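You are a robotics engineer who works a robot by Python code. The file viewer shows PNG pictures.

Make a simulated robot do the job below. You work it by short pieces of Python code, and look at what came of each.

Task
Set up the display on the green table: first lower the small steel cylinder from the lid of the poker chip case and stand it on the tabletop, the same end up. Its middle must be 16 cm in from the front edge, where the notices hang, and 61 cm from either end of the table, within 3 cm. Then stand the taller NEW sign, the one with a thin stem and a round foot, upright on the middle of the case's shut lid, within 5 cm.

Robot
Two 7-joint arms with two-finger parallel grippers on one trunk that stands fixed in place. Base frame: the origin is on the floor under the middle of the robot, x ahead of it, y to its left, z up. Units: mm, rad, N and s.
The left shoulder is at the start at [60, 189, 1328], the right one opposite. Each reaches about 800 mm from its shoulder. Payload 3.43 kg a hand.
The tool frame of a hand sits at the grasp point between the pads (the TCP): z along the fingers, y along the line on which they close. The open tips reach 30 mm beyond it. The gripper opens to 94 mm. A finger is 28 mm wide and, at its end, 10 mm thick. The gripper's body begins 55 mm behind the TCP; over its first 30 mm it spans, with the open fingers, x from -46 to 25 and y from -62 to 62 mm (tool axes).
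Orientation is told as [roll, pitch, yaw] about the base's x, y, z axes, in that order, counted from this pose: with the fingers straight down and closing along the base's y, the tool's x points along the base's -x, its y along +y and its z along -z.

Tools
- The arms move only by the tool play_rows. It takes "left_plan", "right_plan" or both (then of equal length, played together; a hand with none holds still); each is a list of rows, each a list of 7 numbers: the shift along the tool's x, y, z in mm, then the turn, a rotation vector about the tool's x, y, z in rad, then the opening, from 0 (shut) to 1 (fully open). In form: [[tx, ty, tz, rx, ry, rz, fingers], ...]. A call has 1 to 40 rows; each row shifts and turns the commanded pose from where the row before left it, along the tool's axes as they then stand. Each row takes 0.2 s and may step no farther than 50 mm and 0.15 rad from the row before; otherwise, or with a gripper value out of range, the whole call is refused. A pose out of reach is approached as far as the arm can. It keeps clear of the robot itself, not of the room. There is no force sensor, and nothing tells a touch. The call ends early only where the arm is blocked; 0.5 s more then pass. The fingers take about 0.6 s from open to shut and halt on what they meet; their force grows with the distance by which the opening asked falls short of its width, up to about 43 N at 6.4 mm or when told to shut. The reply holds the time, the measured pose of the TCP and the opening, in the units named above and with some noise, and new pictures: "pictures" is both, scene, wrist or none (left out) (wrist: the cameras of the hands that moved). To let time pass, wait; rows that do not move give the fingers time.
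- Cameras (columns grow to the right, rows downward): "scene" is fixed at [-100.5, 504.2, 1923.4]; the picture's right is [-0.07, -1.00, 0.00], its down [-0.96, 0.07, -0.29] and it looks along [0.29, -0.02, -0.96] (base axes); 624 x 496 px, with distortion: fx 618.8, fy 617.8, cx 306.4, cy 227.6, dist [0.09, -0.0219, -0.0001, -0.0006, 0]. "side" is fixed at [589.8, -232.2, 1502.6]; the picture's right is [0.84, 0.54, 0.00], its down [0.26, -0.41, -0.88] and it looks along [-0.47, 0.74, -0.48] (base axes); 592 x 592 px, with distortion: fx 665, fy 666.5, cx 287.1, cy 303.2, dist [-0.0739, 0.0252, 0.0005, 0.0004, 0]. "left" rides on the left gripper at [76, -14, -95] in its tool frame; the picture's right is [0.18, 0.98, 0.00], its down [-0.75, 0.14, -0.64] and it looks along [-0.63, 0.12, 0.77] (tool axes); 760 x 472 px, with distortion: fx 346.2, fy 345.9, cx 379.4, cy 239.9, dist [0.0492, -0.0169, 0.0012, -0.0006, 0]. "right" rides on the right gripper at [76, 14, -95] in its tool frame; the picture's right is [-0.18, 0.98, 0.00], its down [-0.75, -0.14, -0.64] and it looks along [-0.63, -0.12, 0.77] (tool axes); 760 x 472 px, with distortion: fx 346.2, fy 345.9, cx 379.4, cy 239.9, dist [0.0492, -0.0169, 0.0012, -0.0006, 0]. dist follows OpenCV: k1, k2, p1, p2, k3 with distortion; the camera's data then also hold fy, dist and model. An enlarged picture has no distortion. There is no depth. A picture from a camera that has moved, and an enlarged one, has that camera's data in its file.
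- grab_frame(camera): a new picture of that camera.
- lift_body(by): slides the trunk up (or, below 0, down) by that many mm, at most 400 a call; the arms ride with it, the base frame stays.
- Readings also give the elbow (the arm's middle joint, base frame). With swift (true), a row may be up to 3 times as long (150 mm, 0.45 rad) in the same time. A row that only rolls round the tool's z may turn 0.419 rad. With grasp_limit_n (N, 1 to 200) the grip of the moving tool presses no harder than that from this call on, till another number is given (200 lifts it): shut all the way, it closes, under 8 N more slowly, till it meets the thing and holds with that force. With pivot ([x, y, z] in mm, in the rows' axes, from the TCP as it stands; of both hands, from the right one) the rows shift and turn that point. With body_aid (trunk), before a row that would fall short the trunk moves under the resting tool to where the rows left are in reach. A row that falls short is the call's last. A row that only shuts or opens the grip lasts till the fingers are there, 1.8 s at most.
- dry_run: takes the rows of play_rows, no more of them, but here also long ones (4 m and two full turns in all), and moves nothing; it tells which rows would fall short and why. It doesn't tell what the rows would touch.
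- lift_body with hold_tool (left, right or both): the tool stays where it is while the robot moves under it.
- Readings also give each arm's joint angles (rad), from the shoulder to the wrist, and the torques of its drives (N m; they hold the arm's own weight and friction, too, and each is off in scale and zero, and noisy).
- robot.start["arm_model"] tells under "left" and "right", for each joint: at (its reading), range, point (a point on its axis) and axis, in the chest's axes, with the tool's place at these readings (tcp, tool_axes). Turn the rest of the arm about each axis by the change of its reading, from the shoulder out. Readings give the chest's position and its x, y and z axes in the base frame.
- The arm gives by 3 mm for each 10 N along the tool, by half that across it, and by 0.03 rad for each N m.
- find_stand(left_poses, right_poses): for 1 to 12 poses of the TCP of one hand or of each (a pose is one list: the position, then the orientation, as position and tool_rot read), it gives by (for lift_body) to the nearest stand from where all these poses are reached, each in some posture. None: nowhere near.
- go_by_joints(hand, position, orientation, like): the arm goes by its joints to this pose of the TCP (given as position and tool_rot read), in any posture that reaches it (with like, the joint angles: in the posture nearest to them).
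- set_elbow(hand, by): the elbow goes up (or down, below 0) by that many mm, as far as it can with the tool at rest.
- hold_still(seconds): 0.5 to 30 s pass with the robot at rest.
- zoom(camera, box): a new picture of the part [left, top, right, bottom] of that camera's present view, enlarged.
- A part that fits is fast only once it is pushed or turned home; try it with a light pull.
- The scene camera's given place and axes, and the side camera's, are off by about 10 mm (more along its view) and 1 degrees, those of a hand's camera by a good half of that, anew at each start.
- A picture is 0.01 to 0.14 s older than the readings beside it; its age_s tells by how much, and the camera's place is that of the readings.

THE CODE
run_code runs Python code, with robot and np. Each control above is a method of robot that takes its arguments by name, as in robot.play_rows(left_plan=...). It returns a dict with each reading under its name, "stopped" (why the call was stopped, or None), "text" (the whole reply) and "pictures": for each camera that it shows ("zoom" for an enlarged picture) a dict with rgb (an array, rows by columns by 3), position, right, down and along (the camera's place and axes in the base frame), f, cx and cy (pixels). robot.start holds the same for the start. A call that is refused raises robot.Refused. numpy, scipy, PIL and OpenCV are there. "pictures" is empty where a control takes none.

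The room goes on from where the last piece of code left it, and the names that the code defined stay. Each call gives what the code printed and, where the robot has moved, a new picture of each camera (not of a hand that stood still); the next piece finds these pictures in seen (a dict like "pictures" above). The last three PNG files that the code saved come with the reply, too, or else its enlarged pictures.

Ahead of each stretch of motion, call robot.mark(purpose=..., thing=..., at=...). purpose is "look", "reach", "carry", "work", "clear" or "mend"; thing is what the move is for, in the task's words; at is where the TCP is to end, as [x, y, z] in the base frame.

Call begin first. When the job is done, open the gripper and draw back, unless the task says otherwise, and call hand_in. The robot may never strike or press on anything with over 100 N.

Request:
begin()

```text
The code runs in /workdir/runs/start0.
clock: 0.0
left_position: [379.1, 395.4, 1239.1]
left_tool_rot: [-0.002, 0.002, 0.0]
left_gripper_width: 93.7
left_joint angles: [0.572, 0.351, 0.113, 1.855, 0.0, 0.822, -0.572]
left_joint torques: [-0.63, -8.61, -9.96, -3.33, -0.07, 0.02, 0.02]
left_elbow: [192.4, 275.5, 1601.7]
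right_position: [284.3, 42.5, 1284.4]
right_tool_rot: [0.0, 0.002, 0.002]
right_gripper_width: 93.8
right_joint angles: [-0.798, 0.169, 0.002, 2.087, 0.002, 0.885, 0.794]
right_joint torques: [-0.11, -7.93, -6.63, -4.68, 0.0, 0.03, 0.01]
right_elbow: [121.7, -128.4, 1634.6]
trunk travel left (down, up): [-900.0, 90.0]
chest position: [1.3, 2.2, 1326.5]
chest axes: [[1.0, 0.0, -0.0009], [0.0, 1.0, -0.0011], [0.0009, 0.0011, 1.0]]
at 0 s; pictures: scene, right, left, side
```

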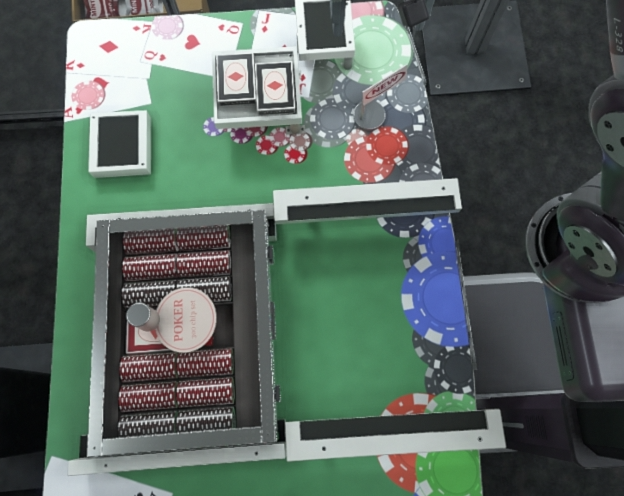

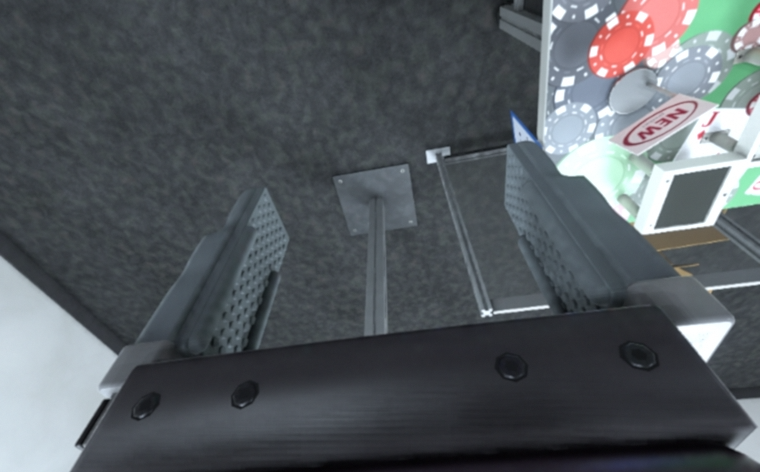

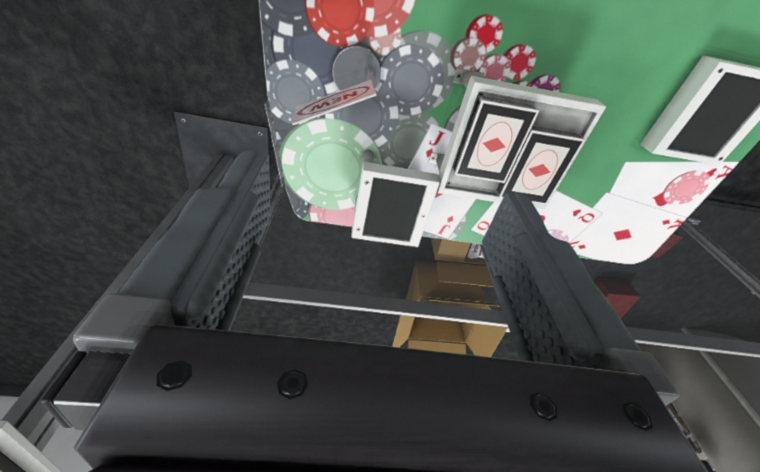

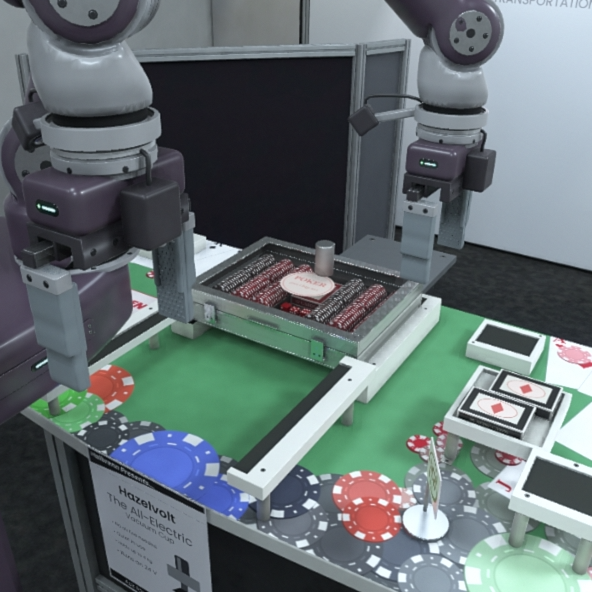

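```python
import numpy as np, cv2, json
from PIL import Image
S=robot.start
print(S.keys())
for k,v in S['pictures'].items():
    print(k,{a:(b if a!='rgb' else b.shape) for a,b in v.items()})
print(S['arm_model'])
print(S['text'])
def sv(p,name,scale=1):
    im=Image.fromarray(p['rgb'] if isinstance(p,dict) else p)
    if scale!=1: im=im.resize((int(im.width*scale),int(im.height*scale)),Image.LANCZOS)
    im.save(name)
sv(S['pictures']['scene'],'a.png',2)
sv(S['pictures']['side'],'b.png',2)
```

```text
dict_keys(['stopped', 'text', 'clock', 'left_position', 'left_tool_rot', 'left_gripper_width', 'left_joint angles', 'left_joint torques', 'left_elbow', 'right_position', 'right_tool_rot', 'right_gripper_width', 'right_joint angles', 'right_joint torques', 'right_elbow', 'trunk travel left (down, up)', 'chest position', 'chest axes', 'pictures', 'arm_model'])
scene {'position': array([-100.5,  504.2, 1923.4]), 'right': array([-0.0717, -0.9974,  0.    ]), 'down': array([-0.9553,  0.0686, -0.2876]), 'along': array([ 0.2869, -0.0206, -0.9577]), 'f': 618.8, 'cx': 306.4, 'cy': 227.6, 'fy': 617.8, 'dist': array([ 0.09  , -0.0219, -0.0001, -0.0006,  0.    ]), 'model': 'radial', 'age_s': 0.087, 'rgb': (496, 624, 3)}
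right {'position': array([ 207.2,   55.2, 1380.3]), 'right': array([ 0.1832,  0.983 , -0.    ]), 'down': array([ 0.7547, -0.1407,  0.6408]), 'along': array([ 0.63  , -0.1173, -0.7677]), 'f': 346.2, 'cx': 379.4, 'cy': 239.9, 'fy': 345.9, 'dist': array([ 0.0492, -0.0169,  0.0012, -0.0006,  0.    ]), 'model': 'radial', 'age_s': 0.045, 'rgb': (472, 760, 3)}
left {'position': array([ 302.5,  380.9, 1334.1]), 'right': array([-1.851e-01,  9.827e-01, -4.000e-04]), 'down': array([0.7544, 0.1423, 0.6408]), 'along': array([ 0.6298,  0.1183, -0.7678]), 'f': 346.2, 'cx': 379.4, 'cy': 239.9, 'fy': 345.9, 'dist': array([ 0.0492, -0.0169,  0.0012, -0.0006,  0.    ]), 'model': 'radial', 'age_s': 0.031, 'rgb': (472, 760, 3)}
side {'position': array([ 589.8, -232.2, 1502.6]), 'right': array([0.8432, 0.5376, 0.    ]), 'down': array([ 0.2592, -0.4066, -0.8761]), 'along': array([-0.471 ,  0.7387, -0.4822]), 'f': 665.0, 'cx': 287.1, 'cy': 303.2, 'fy': 666.5, 'dist': array([-0.0739,  0.0252,  0.0005,  0.0004,  0.    ]), 'model': 'radial', 'age_s': 0.102, 'rgb': (592, 592, 3)}
{'left': {'at': [0.57282, 0.35046, 0.11345, 1.85563, -0.00017, 0.82205, -0.57264], 'range': [[-2.25147, 2.25147], [-0.31416, 2.70526], [-0.45379, 1.65806], [0.03491, 2.56563], [-2.86234, 2.86234], [-2.00713, 0.95993], [-3.00197, 3.00197]], 'point': [[58.9, 187.4, -99.3], [58.8, 187.3, 0.7], [104.4, 216.7, 149.9], [190.1, 271.8, 276.5], [263.2, 319.0, 243.1], [376.6, 392.2, 118.1], [376.6, 392.3, 48.1]], 'axis': [[-0.0009, -0.0011, 1.0], [-0.5419, 0.8404, 0.0004], [-0.5419, 0.8404, 0.0004], [-0.5419, 0.8404, 0.0004], [-0.6163, -0.3978, 0.6797], [-0.5419, 0.8405, 0.0006], [-0.0009, -0.0012, 1.0]], 'slides': [False, False, False, False, False, False, False], 'tcp': [376.8, 392.5, -86.9], 'tool_axes': [[-1.0, 0.0, -0.0009], [0.0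, 1.0, 0.0012], [0.0009, 0.0012, -1.0]]}, 'right': {'at': [-0.79727, 0.1686, 0.00122, 2.08654, 0.00227, 0.88418, 0.79447], 'range': [[-2.25147, 2.25147], [-0.31416, 2.70526], [-0.45379, 1.65806], [0.03491, 2.56563], [-2.86234, 2.86234], [-2.00713, 0.95993], [-3.00197, 3.00197]], 'point': [[58.9, -190.2, -99.8], [58.8, -190.3, 0.2], [77.2, -171.5, 156.8], [119.7, -128.0, 307.5], [181.9, -64.3, 279.7], [281.5, 37.7, 163.4], [281.5, 37.9, 93.4]], 'axis': [[0.0009, 0.0011, -1.0], [-0.7154, 0.6987, 0.0001], [-0.7154, 0.6987, 0.0001], [-0.7154, 0.6987, 0.0001], [0.5414, 0.5545, -0.632], [-0.7144, 0.6997, 0.0019], [0.0003, 0.003, -1.0]], 'slides': [False, False, False, False, False, False, False], 'tcp': [281.5, 38.3, -41.6], 'tool_axes': [[-1.0, -0.0013, -0.0003], [-0.0013, 1.0, 0.003], [0.0003, 0.003, -1.0]]}}
clock: 0.0
left_position: [379.1, 395.4, 1239.1]
left_tool_rot: [-0.002, 0.002, 0.0]
left_gripper_width: 93.7
left_joint angles: [0.572, 0.351, 0.113, 1.855, 0.0, 0.822, -0.572]
left_joint torques: [-0.63, -8.61, -9.96, -3.33, -0.07, 0.02, 0.02]
left_elbow: [192.4, 275.5, 1601.7]
right_position: [284.3, 42.5, 1284.4]
right_tool_rot: [0.0, 0.002, 0.002]
right_gripper_width: 93.8
right_joint angles: [-0.798, 0.169, 0.002, 2.087, 0.002, 0.885, 0.794]
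right_joint torques: [-0.11, -7.93, -6.63, -4.68, 0.0, 0.03, 0.01]
right_elbow: [121.7, -128.4, 1634.6]
trunk travel left (down, up): [-900.0, 90.0]
chest position: [1.3, 2.2, 1326.5]
chest axes: [[1.0, 0.0, -0.0009], [0.0, 1.0, -0.0011], [0.0009, 0.0011, 1.0]]
at 0 s; pictures: a.png, b.png
```

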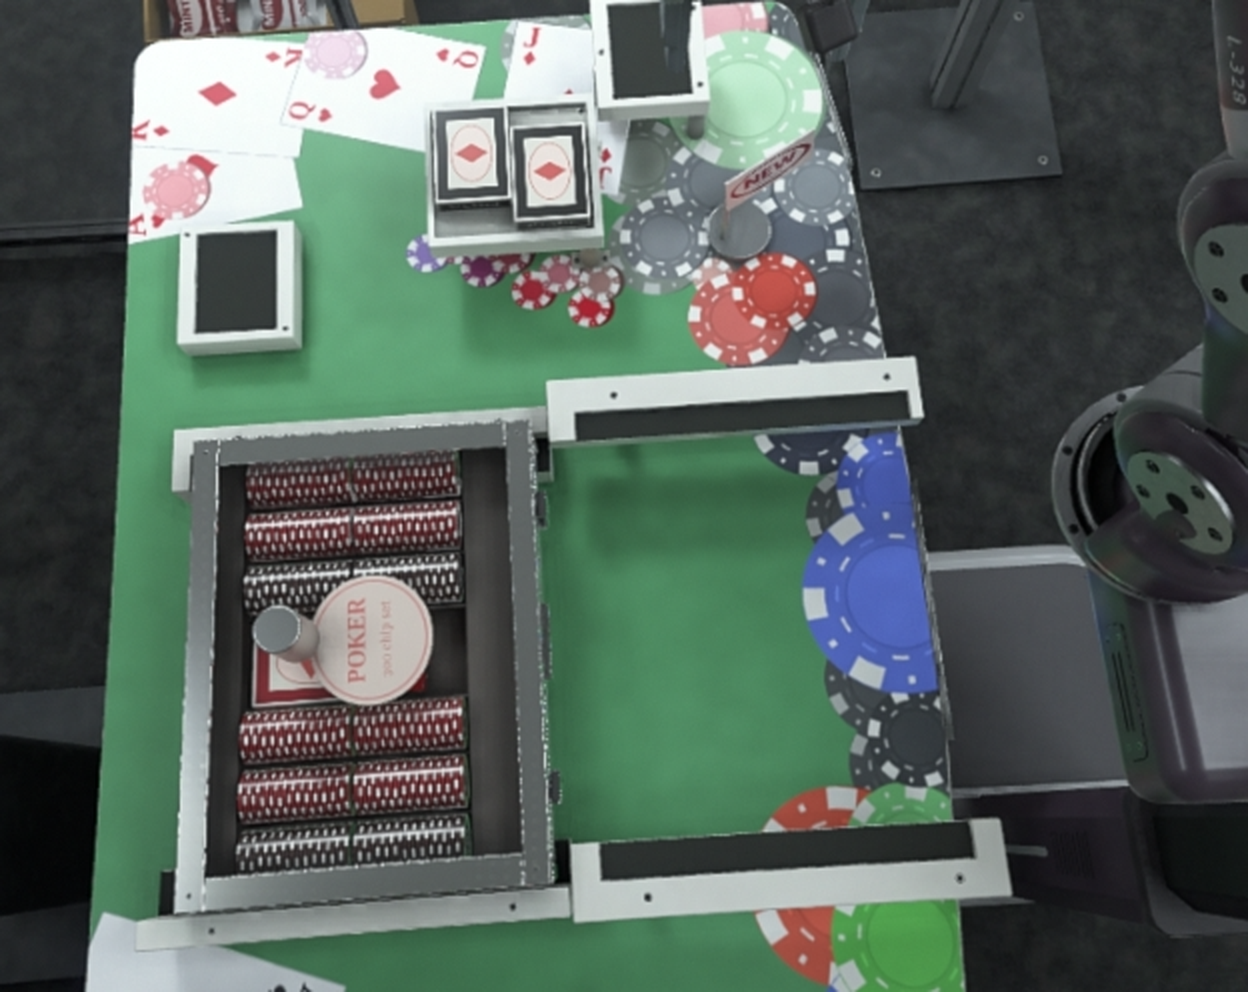

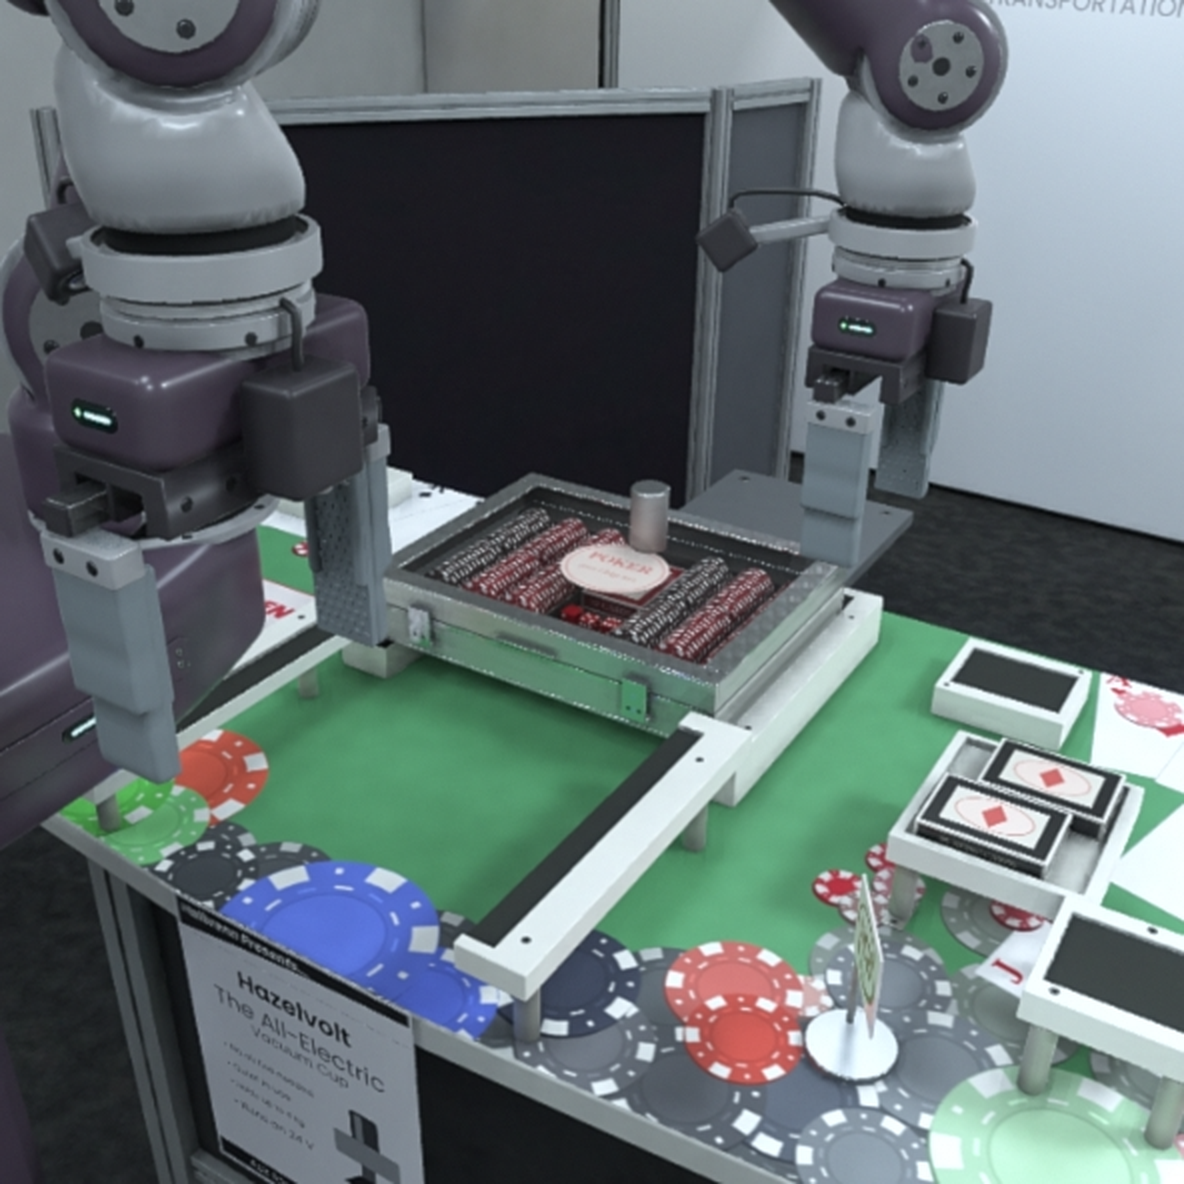

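```python
Z={}
Z['side_sign']=robot.zoom(camera='side',box=[370,420,490,550])['pictures']['zoom']
Z['scene_sign']=robot.zoom(camera='scene',box=[330,50,430,150])['pictures']['zoom']
Z['side_cyl']=robot.zoom(camera='side',box=[270,220,370,320])['pictures']['zoom']
for k,v in Z.items():
    print(k,{a:(b if a!='rgb' else b.shape) for a,b in v.items()})
```

```text
side_sign {'position': array([ 589.8, -232.2, 1502.6]), 'right': array([0.8432, 0.5376, 0.    ]), 'down': array([ 0.2592, -0.4066, -0.8761]), 'along': array([-0.471 ,  0.7387, -0.4822]), 'f': 2956.5, 'cx': -346.9, 'cy': -519.9, 'age_s': 0.102, 'rgb': (592, 592, 3)}
scene_sign {'position': array([-100.5,  504.2, 1923.4]), 'right': array([-0.0717, -0.9974,  0.    ]), 'down': array([-0.9553,  0.0686, -0.2876]), 'along': array([ 0.2869, -0.0206, -0.9577]), 'f': 3097.6, 'cx': -54.9, 'cy': 883.7, 'age_s': 0.087, 'rgb': (497, 624, 3)}
side_cyl {'position': array([ 589.8, -232.2, 1502.6]), 'right': array([0.8432, 0.5376, 0.    ]), 'down': array([ 0.2592, -0.4066, -0.8761]), 'along': array([-0.471 ,  0.7387, -0.4822]), 'f': 3927.6, 'cx': 100.9, 'cy': 492.2, 'age_s': 0.102, 'rgb': (592, 592, 3)}
at 0 s; pictures: 002_zoom.png, 003_zoom.png, 004_zoom.png
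```

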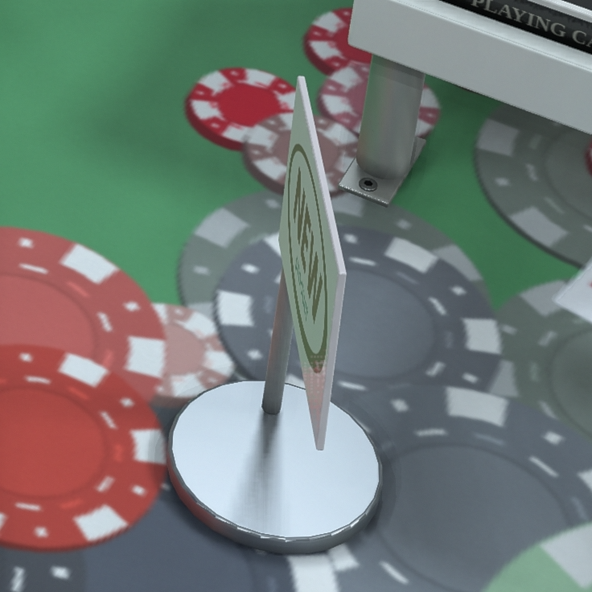

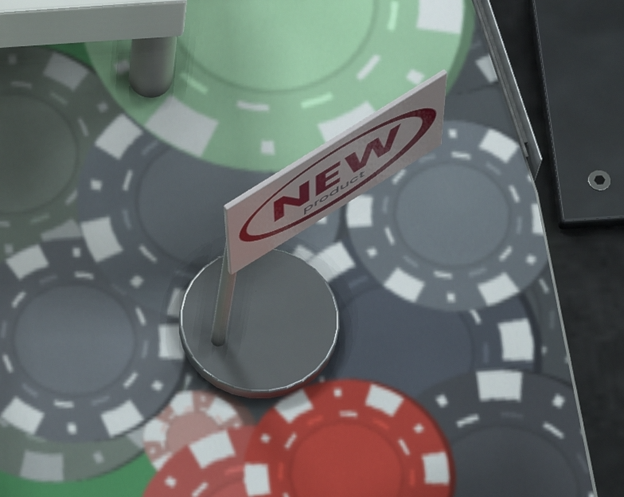

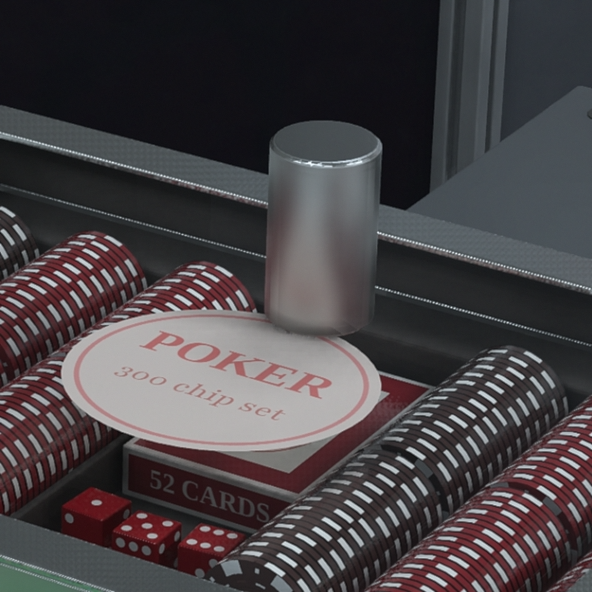

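```python
def ray(p,u,v):
    fx=p['f']; fy=p.get('fy',fx)
    if 'dist' in p and p['dist'] is not None:
        K=np.array([[fx,0,p['cx']],[0,fy,p['cy']],[0,0,1.]])
        x,y=cv2.undistortPointsIter(np.array([[[u,v]]],float),K,np.array(p['dist'],float),None,None,(cv2.TERM_CRITERIA_COUNT|cv2.TERM_CRITERIA_EPS,100,1e-9))[0,0]
    else:
        x=(u-p['cx'])/fx; y=(v-p['cy'])/fy
    d=np.array(p['along'])+x*np.array(p['right'])+y*np.array(p['down'])
    return np.array(p['position'],float),d/np.linalg.norm(d)
def proj(p,X):
    X=np.atleast_2d(np.array(X,float))-np.array(p['position'])
    c=np.stack([X@p['right'],X@p['down'],X@p['along']],1)
    fx=p['f']; fy=p.get('fy',fx)
    K=np.array([[fx,0,p['cx']],[0,fy,p['cy']],[0,0,1.]])
    d=np.array(p['dist'],float) if 'dist' in p else np.zeros(5)
    return cv2.projectPoints(c,np.zeros(3),np.zeros(3),K,d)[0][:,0]
def tri(*obs):
    A=np.zeros((3,3));b=np.zeros(3);rs=[]
    for p,u,v in obs:
        o,d=ray(p,u,v);M=np.eye(3)-np.outer(d,d);A+=M;b+=M@o;rs.append((o,M))
    X=np.linalg.solve(A,b)
    return X.round(1),[round(float(np.linalg.norm(M@(X-o))),1) for o,M in rs]
def onz(p,u,v,z):
    o,d=ray(p,u,v);return (o+d*(z-o[2])/d[2]).round(1)
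P0=S['pictures']
Z['scene_cyl']=robot.zoom(camera='scene',box=[110,270,230,370])['pictures']['zoom']
Z['left_sign']=robot.zoom(camera='left',box=[270,20,410,150])['pictures']['zoom']
Z['right_sign']=robot.zoom(camera='right',box=[590,50,730,170])['pictures']['zoom']
```

```text
at 0 s; pictures: 005_zoom.png, 006_zoom.png, 007_zoom.png
```

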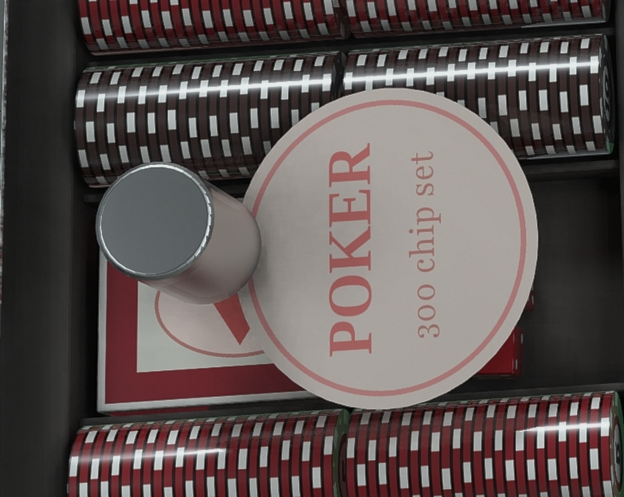

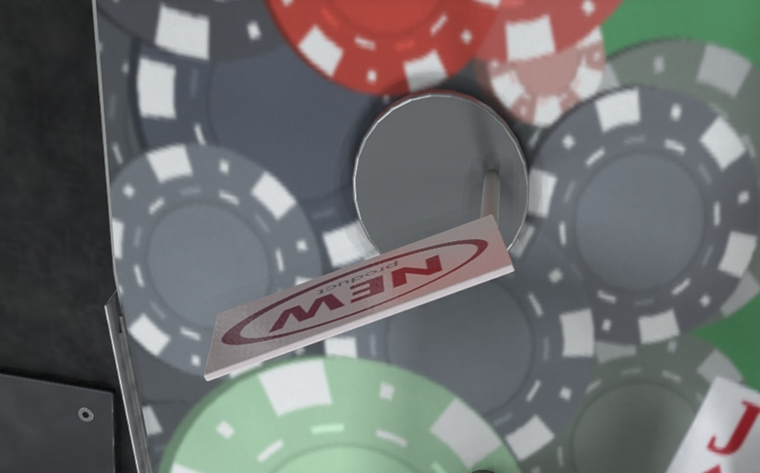

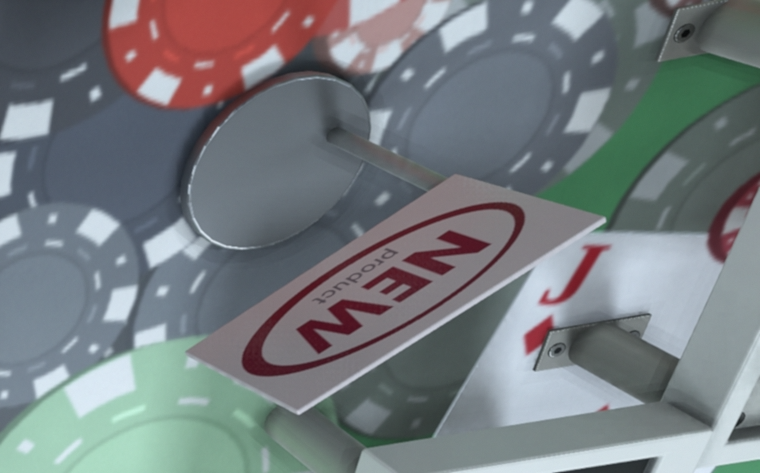

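```python
obs={
'stem_base':[('side_sign',271,410),('scene_sign',218,343),('left_sign',491,173),('right_sign',333,135)],
'card_top_stemside':[('side_sign',301,77),('scene_sign',226,206),('left_sign',513,268),('right_sign',605,220)],
'card_top_far':[('side_sign',343,273),('scene_sign',445,72),('left_sign',206,378),('right_sign',299,413)],
'card_bot_far':[('side_sign',321,449),('scene_sign',442,149),('left_sign',218,313),('right_sign',187,353)],
'card_bot_stem':[('scene_sign',231,273),('left_sign',492,215),('right_sign',455,175)],
'foot_c':[('side_sign',275,459),('scene_sign',259,319),('left_sign',441,181),('right_sign',279,161)],
'cyl_top':[('side_cyl',326,142),('scene_cyl',154,220)],
'sticker':[('side_cyl',222,380),('scene_cyl',388,248)],
}
for k,o in obs.items():
    oo=[(Z[a],u,v) for a,u,v in o]
    print(k,tri(*oo))
    if len(oo)>=3:
        print('    hands',tri(*oo[-2:]),' fixed',tri(*oo[:2]) if len(oo)==4 else '')
```

```text
stem_base (array([413.7, 377.2, 876.9]), [9.1, 11.8, 13.3, 6.4])
    hands (array([417.7, 390.2, 868.9]), [1.9, 1.9])  fixed (array([414.4, 365. , 877.5]), [0.7, 0.7])
card_top_stemside (array([406.8, 384.4, 989.8]), [9.3, 11.8, 13.1, 5.7])
    hands (array([410.4, 397.8, 982.9]), [0.5, 0.5])  fixed (array([408.8, 371.9, 989.7]), [1.5, 1.5])
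card_top_far (array([446.5, 309. , 999.8]), [8.3, 13.4, 12.9, 7.0])
    hands (array([450.4, 320.9, 994.7]), [0.6, 0.6])  fixed (array([ 447.5,  295.5, 1002.2]), [0.8, 0.8])
card_bot_far (array([448.7, 302.5, 947.8]), [7.7, 13.9, 13.1, 7.5])
    hands (array([452.9, 314.4, 942.2]), [1.2, 1.2])  fixed (array([449.1, 289.1, 950.4]), [0.5, 0.5])
card_bot_stem (array([405.3, 378.6, 951.4]), [10.4, 12.5, 2.7])
    hands (array([413.2, 391.4, 929.8]), [0.9, 0.9])  fixed 
foot_c (array([420.8, 361.5, 876.3]), [8.9, 12.6, 13.2, 6.5])
    hands (array([423.4, 374. , 868.7]), [2.1, 2.1])  fixed (array([422.5, 348.7, 878. ]), [1.1, 1.1])
cyl_top (array([  55.3,  737.4, 1017.3]), [1.7, 1.7])
sticker (array([ 52.3, 680.1, 959.1]), [0.6, 0.6])
at 0 s; pictures: none, as the robot has not moved
```

```python
Z['side_lg']=robot.zoom(camera='side',box=[380,170,500,290])['pictures']['zoom']
Z['side_rg']=robot.zoom(camera='side',box=[10,200,210,400])['pictures']['zoom']
def Rtool(rpy):
    from scipy.spatial.transform import Rotation as Ro
    return Ro.from_euler('xyz',rpy).as_matrix()@np.diag([-1.,1,-1])
def draw(p,pts,name,sc=1,col=(255,0,0)):
    im=cv2.resize(p['rgb'],None,fx=sc,fy=sc,interpolation=cv2.INTER_CUBIC).copy()
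    for i,(u,v) in enumerate(proj(p,pts)):
        c=(int(round((u+.5)*sc-.5)),int(round((v+.5)*sc-.5)))
        cv2.circle(im,c,2,col,-1);cv2.putText(im,str(i),(c[0]+3,c[1]-3),0,0.4,(255,255,0),1)
    Image.fromarray(im).save(name)
def tips(pos,rpy,w):
    R=Rtool(rpy);L=[]
    for s in(-1,1):
        for yy in (w/2,w/2+10):
            for xx in(-14,14):
                L.append(np.array(pos)+R@np.array([xx,s*yy,30]))
    return np.array(L)
TL=tips(S['left_position'],S['left_tool_rot'],93.7);TR=tips(S['right_position'],S['right_tool_rot'],93.8)
draw(Z['side_lg'],TL,'a.png',2);draw(Z['side_rg'],TR,'b.png',2)
print(TL,TR)
```

```text
[[ 393.04015956  348.49009374 1209.16581977]
 [ 365.04021556  348.49009374 1209.22181973]
 [ 393.04019956  338.49011374 1209.18581972]
 [ 365.04025556  338.49011374 1209.24181968]
 [ 393.03978476  442.18990634 1208.97842027]
 [ 365.03984076  442.18990634 1209.03442023]
 [ 393.03974476  452.18988634 1208.95842032]
 [ 365.03980076  452.18988634 1209.01442028]] [[ 298.3337441    -4.37202627 1254.37206002]
 [ 270.3338561    -4.42802613 1254.42805998]
 [ 298.35374408  -14.37200627 1254.37206002]
 [ 270.35385608  -14.42800613 1254.42805998]
 [ 298.14614422   89.42778613 1254.37206002]
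 [ 270.14625622   89.37178627 1254.42805998]
 [ 298.12614424   99.42776613 1254.37206002]
 [ 270.12625624   99.37176627 1254.42805998]]
at 0 s; pictures: a.png, b.png
```

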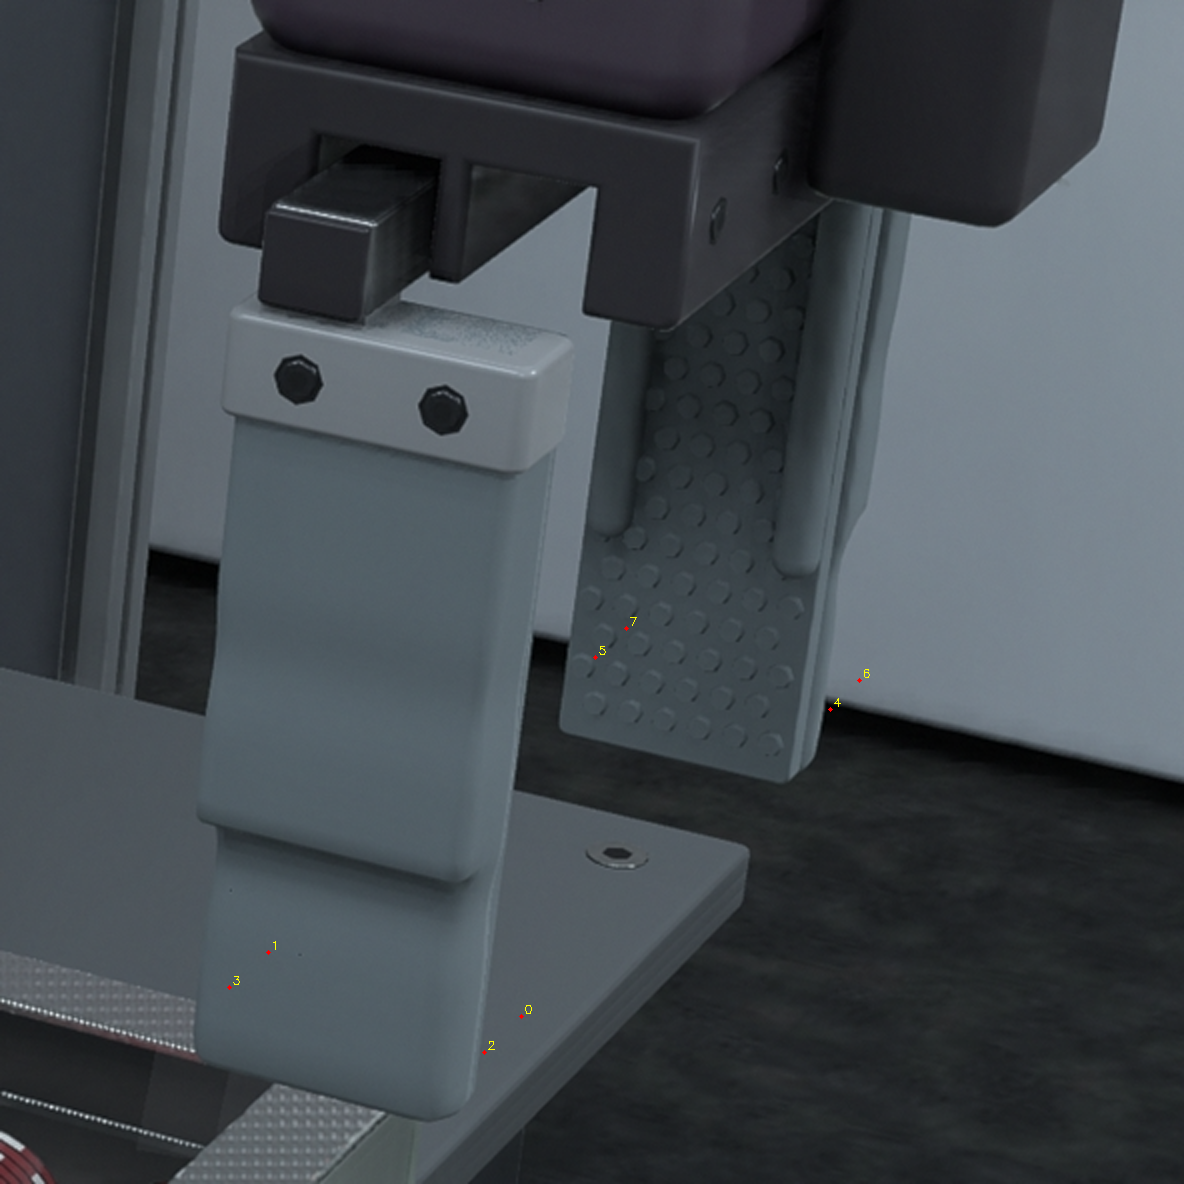

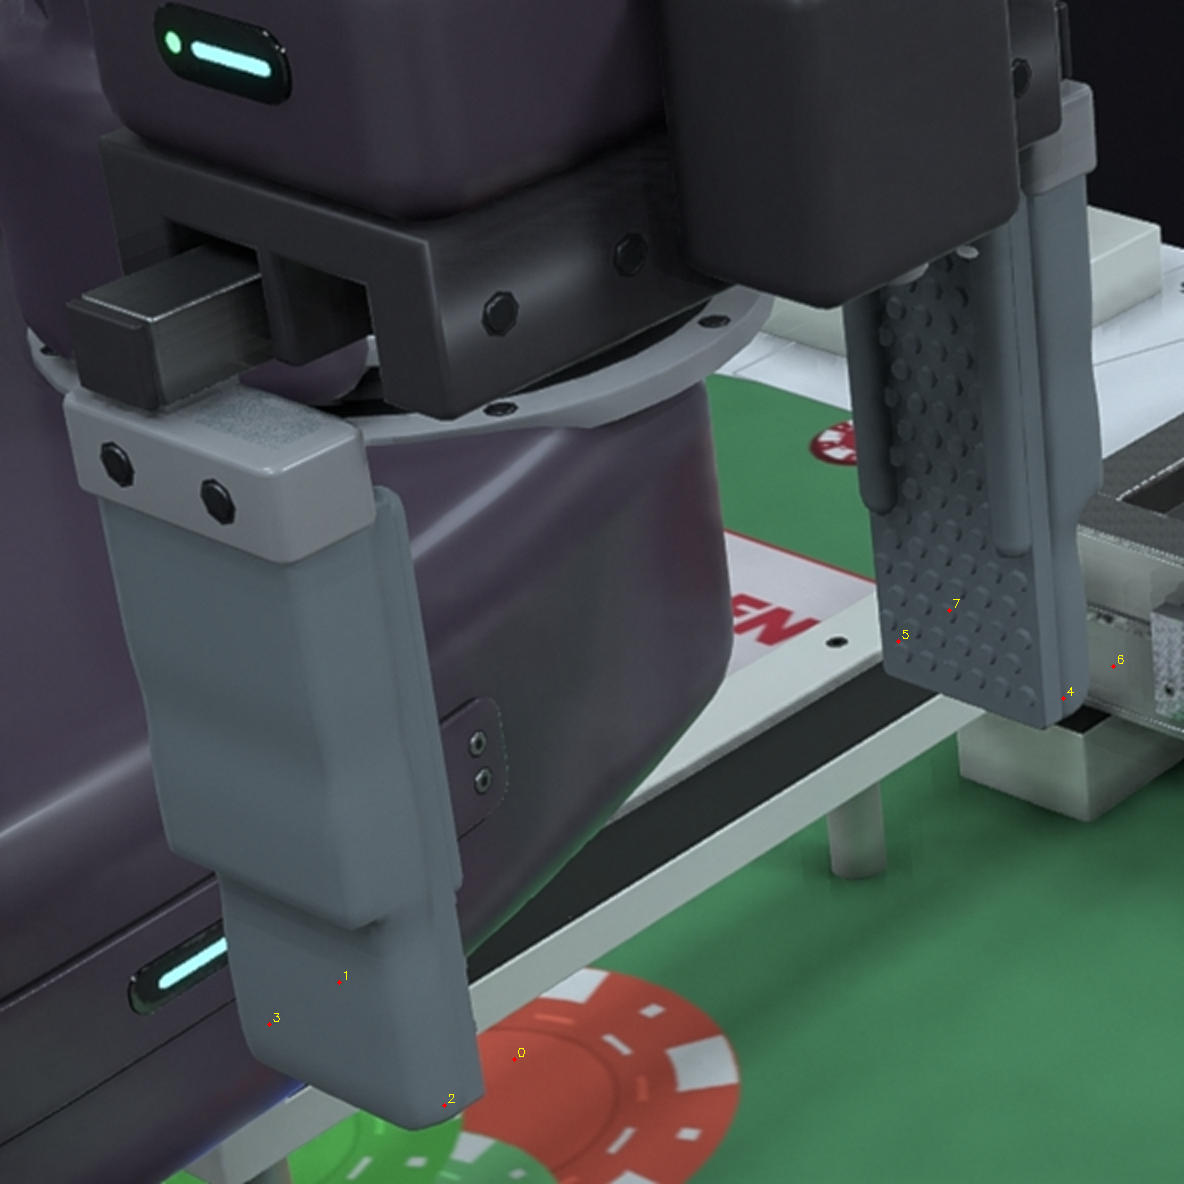

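```python
Z['side_case']=robot.zoom(camera='side',box=[160,210,460,510])['pictures']['zoom']
Z['scene_caseT']=robot.zoom(camera='scene',box=[70,160,300,340])['pictures']['zoom']
Z['scene_caseB']=robot.zoom(camera='scene',box=[60,316,300,496])['pictures']['zoom']
sv(Z['side_case'],'a.png',2);sv(Z['scene_caseT'],'b.png',2);sv(Z['scene_caseB'],'c.png',2)
```

```text
at 0 s; pictures: a.png, b.png, c.png
```

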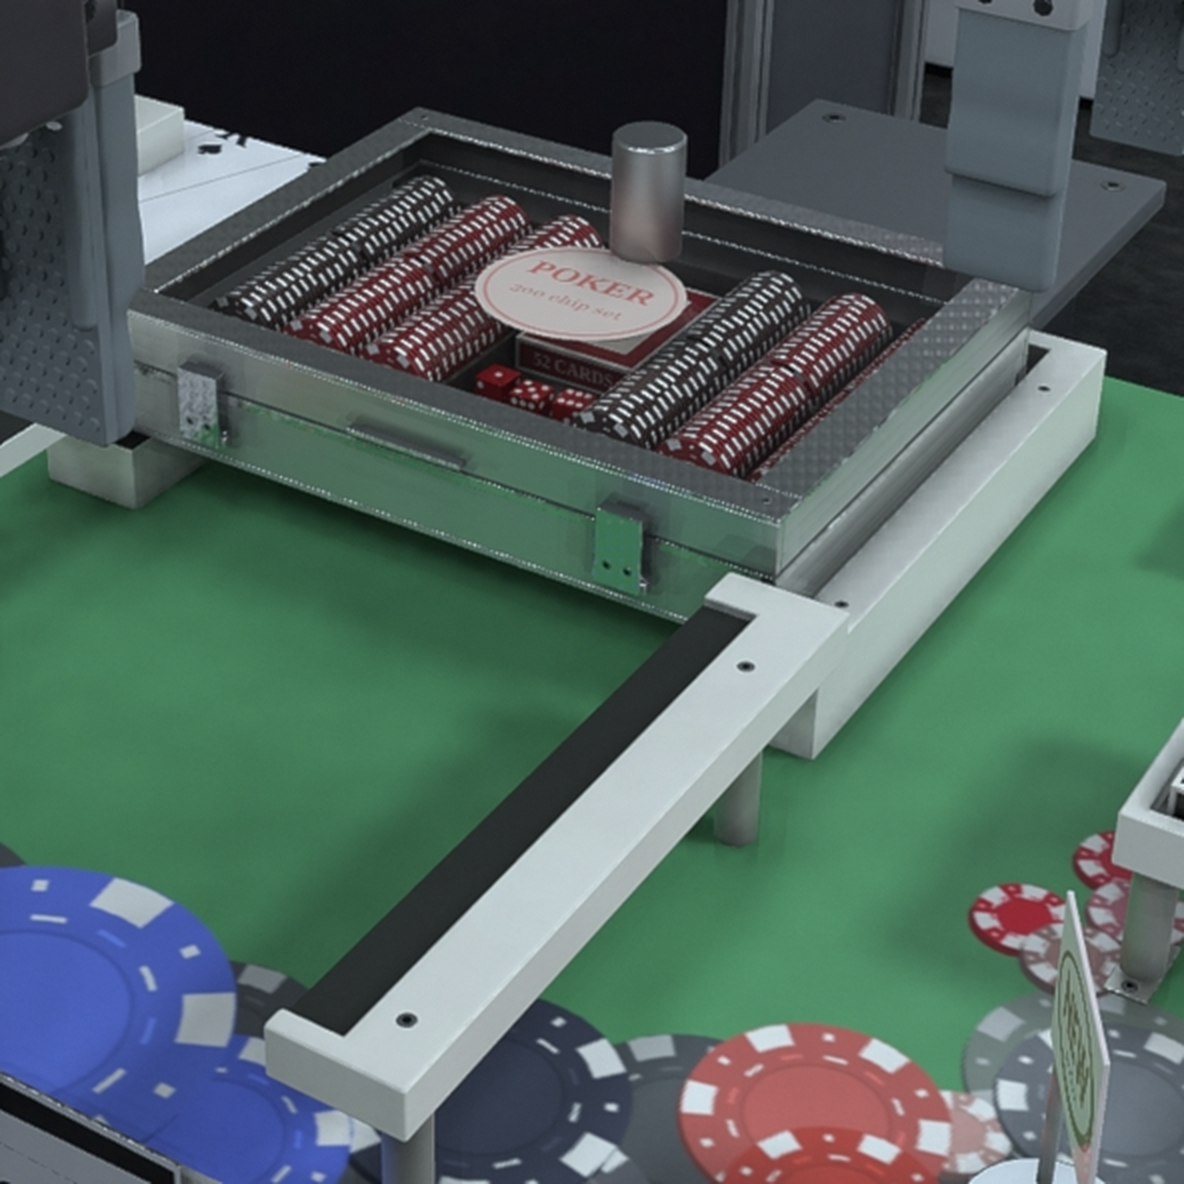

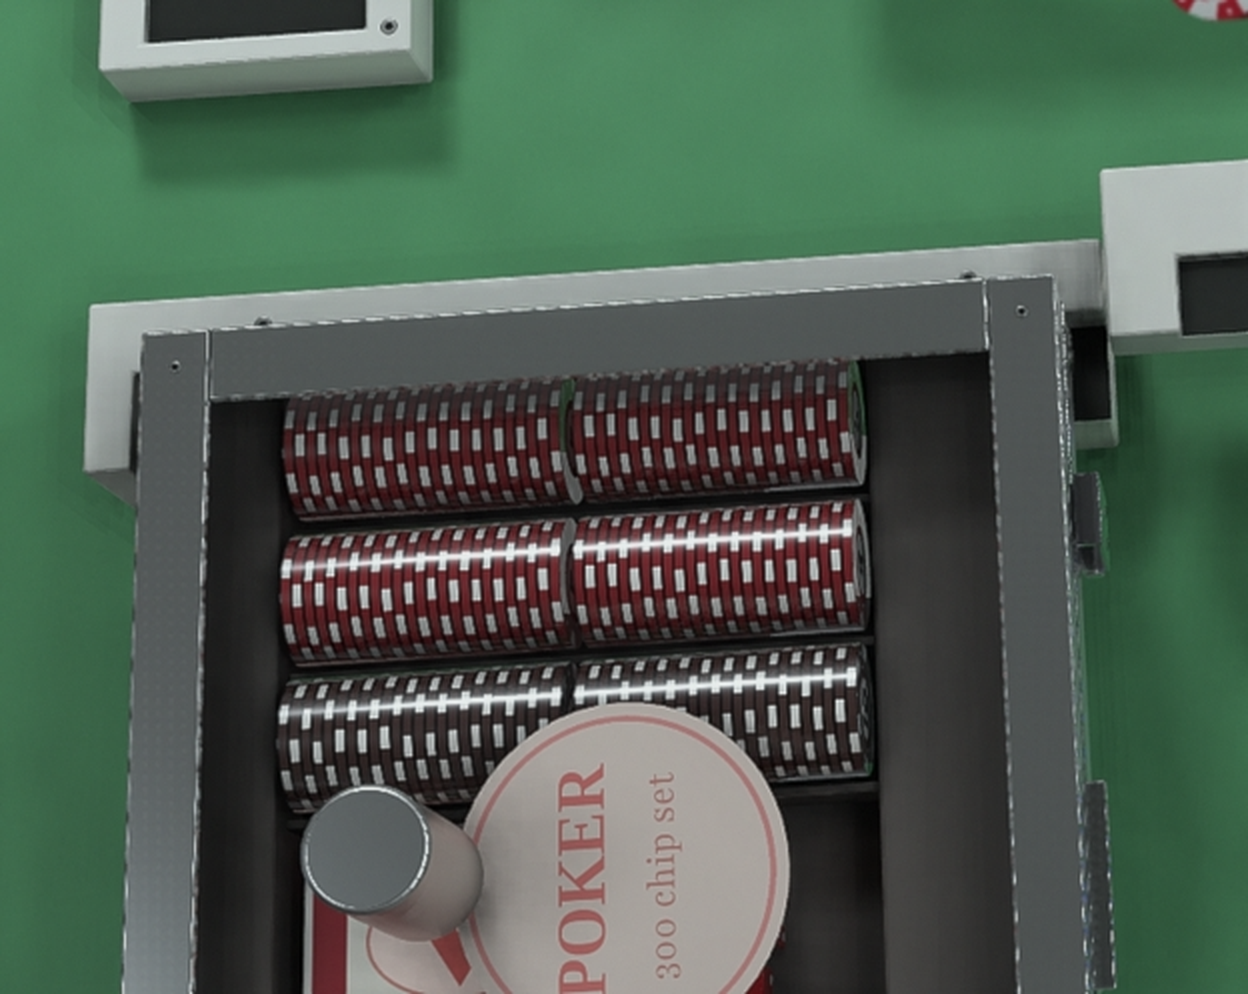

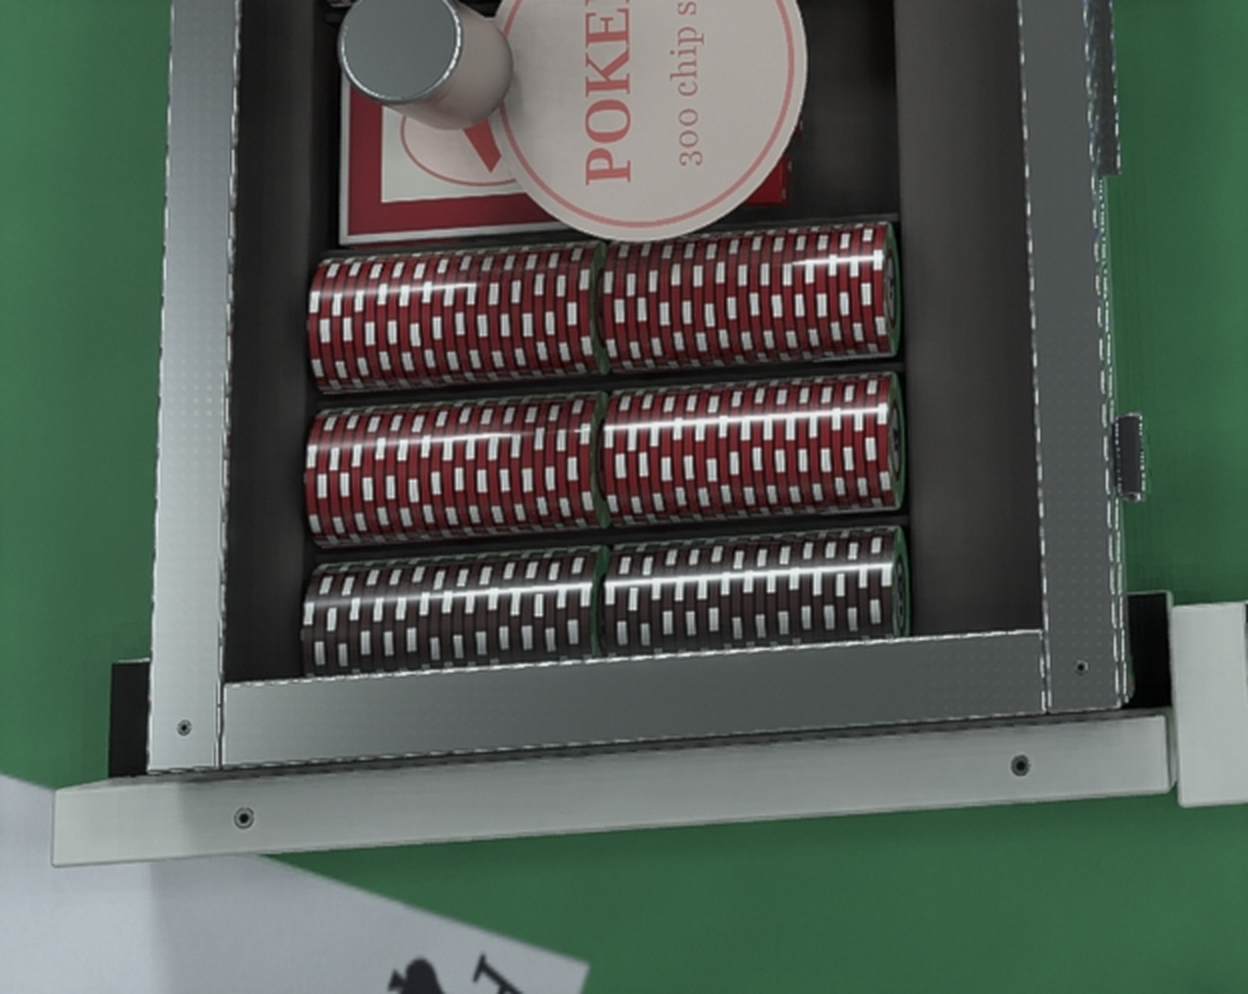

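```python
Z['side_st']=robot.zoom(camera='side',box=[392,300,592,592])['pictures']['zoom']
Z['scene_st']=robot.zoom(camera='scene',box=[60,0,440,200])['pictures']['zoom']
Z['left_st']=robot.zoom(camera='left',box=[250,0,760,280])['pictures']['zoom']
sv(Z['side_st'],'a.png',2);sv(Z['scene_st'],'b.png',2);sv(Z['left_st'],'c.png',2)
```

```text
at 0 s; pictures: a.png, b.png, c.png
```

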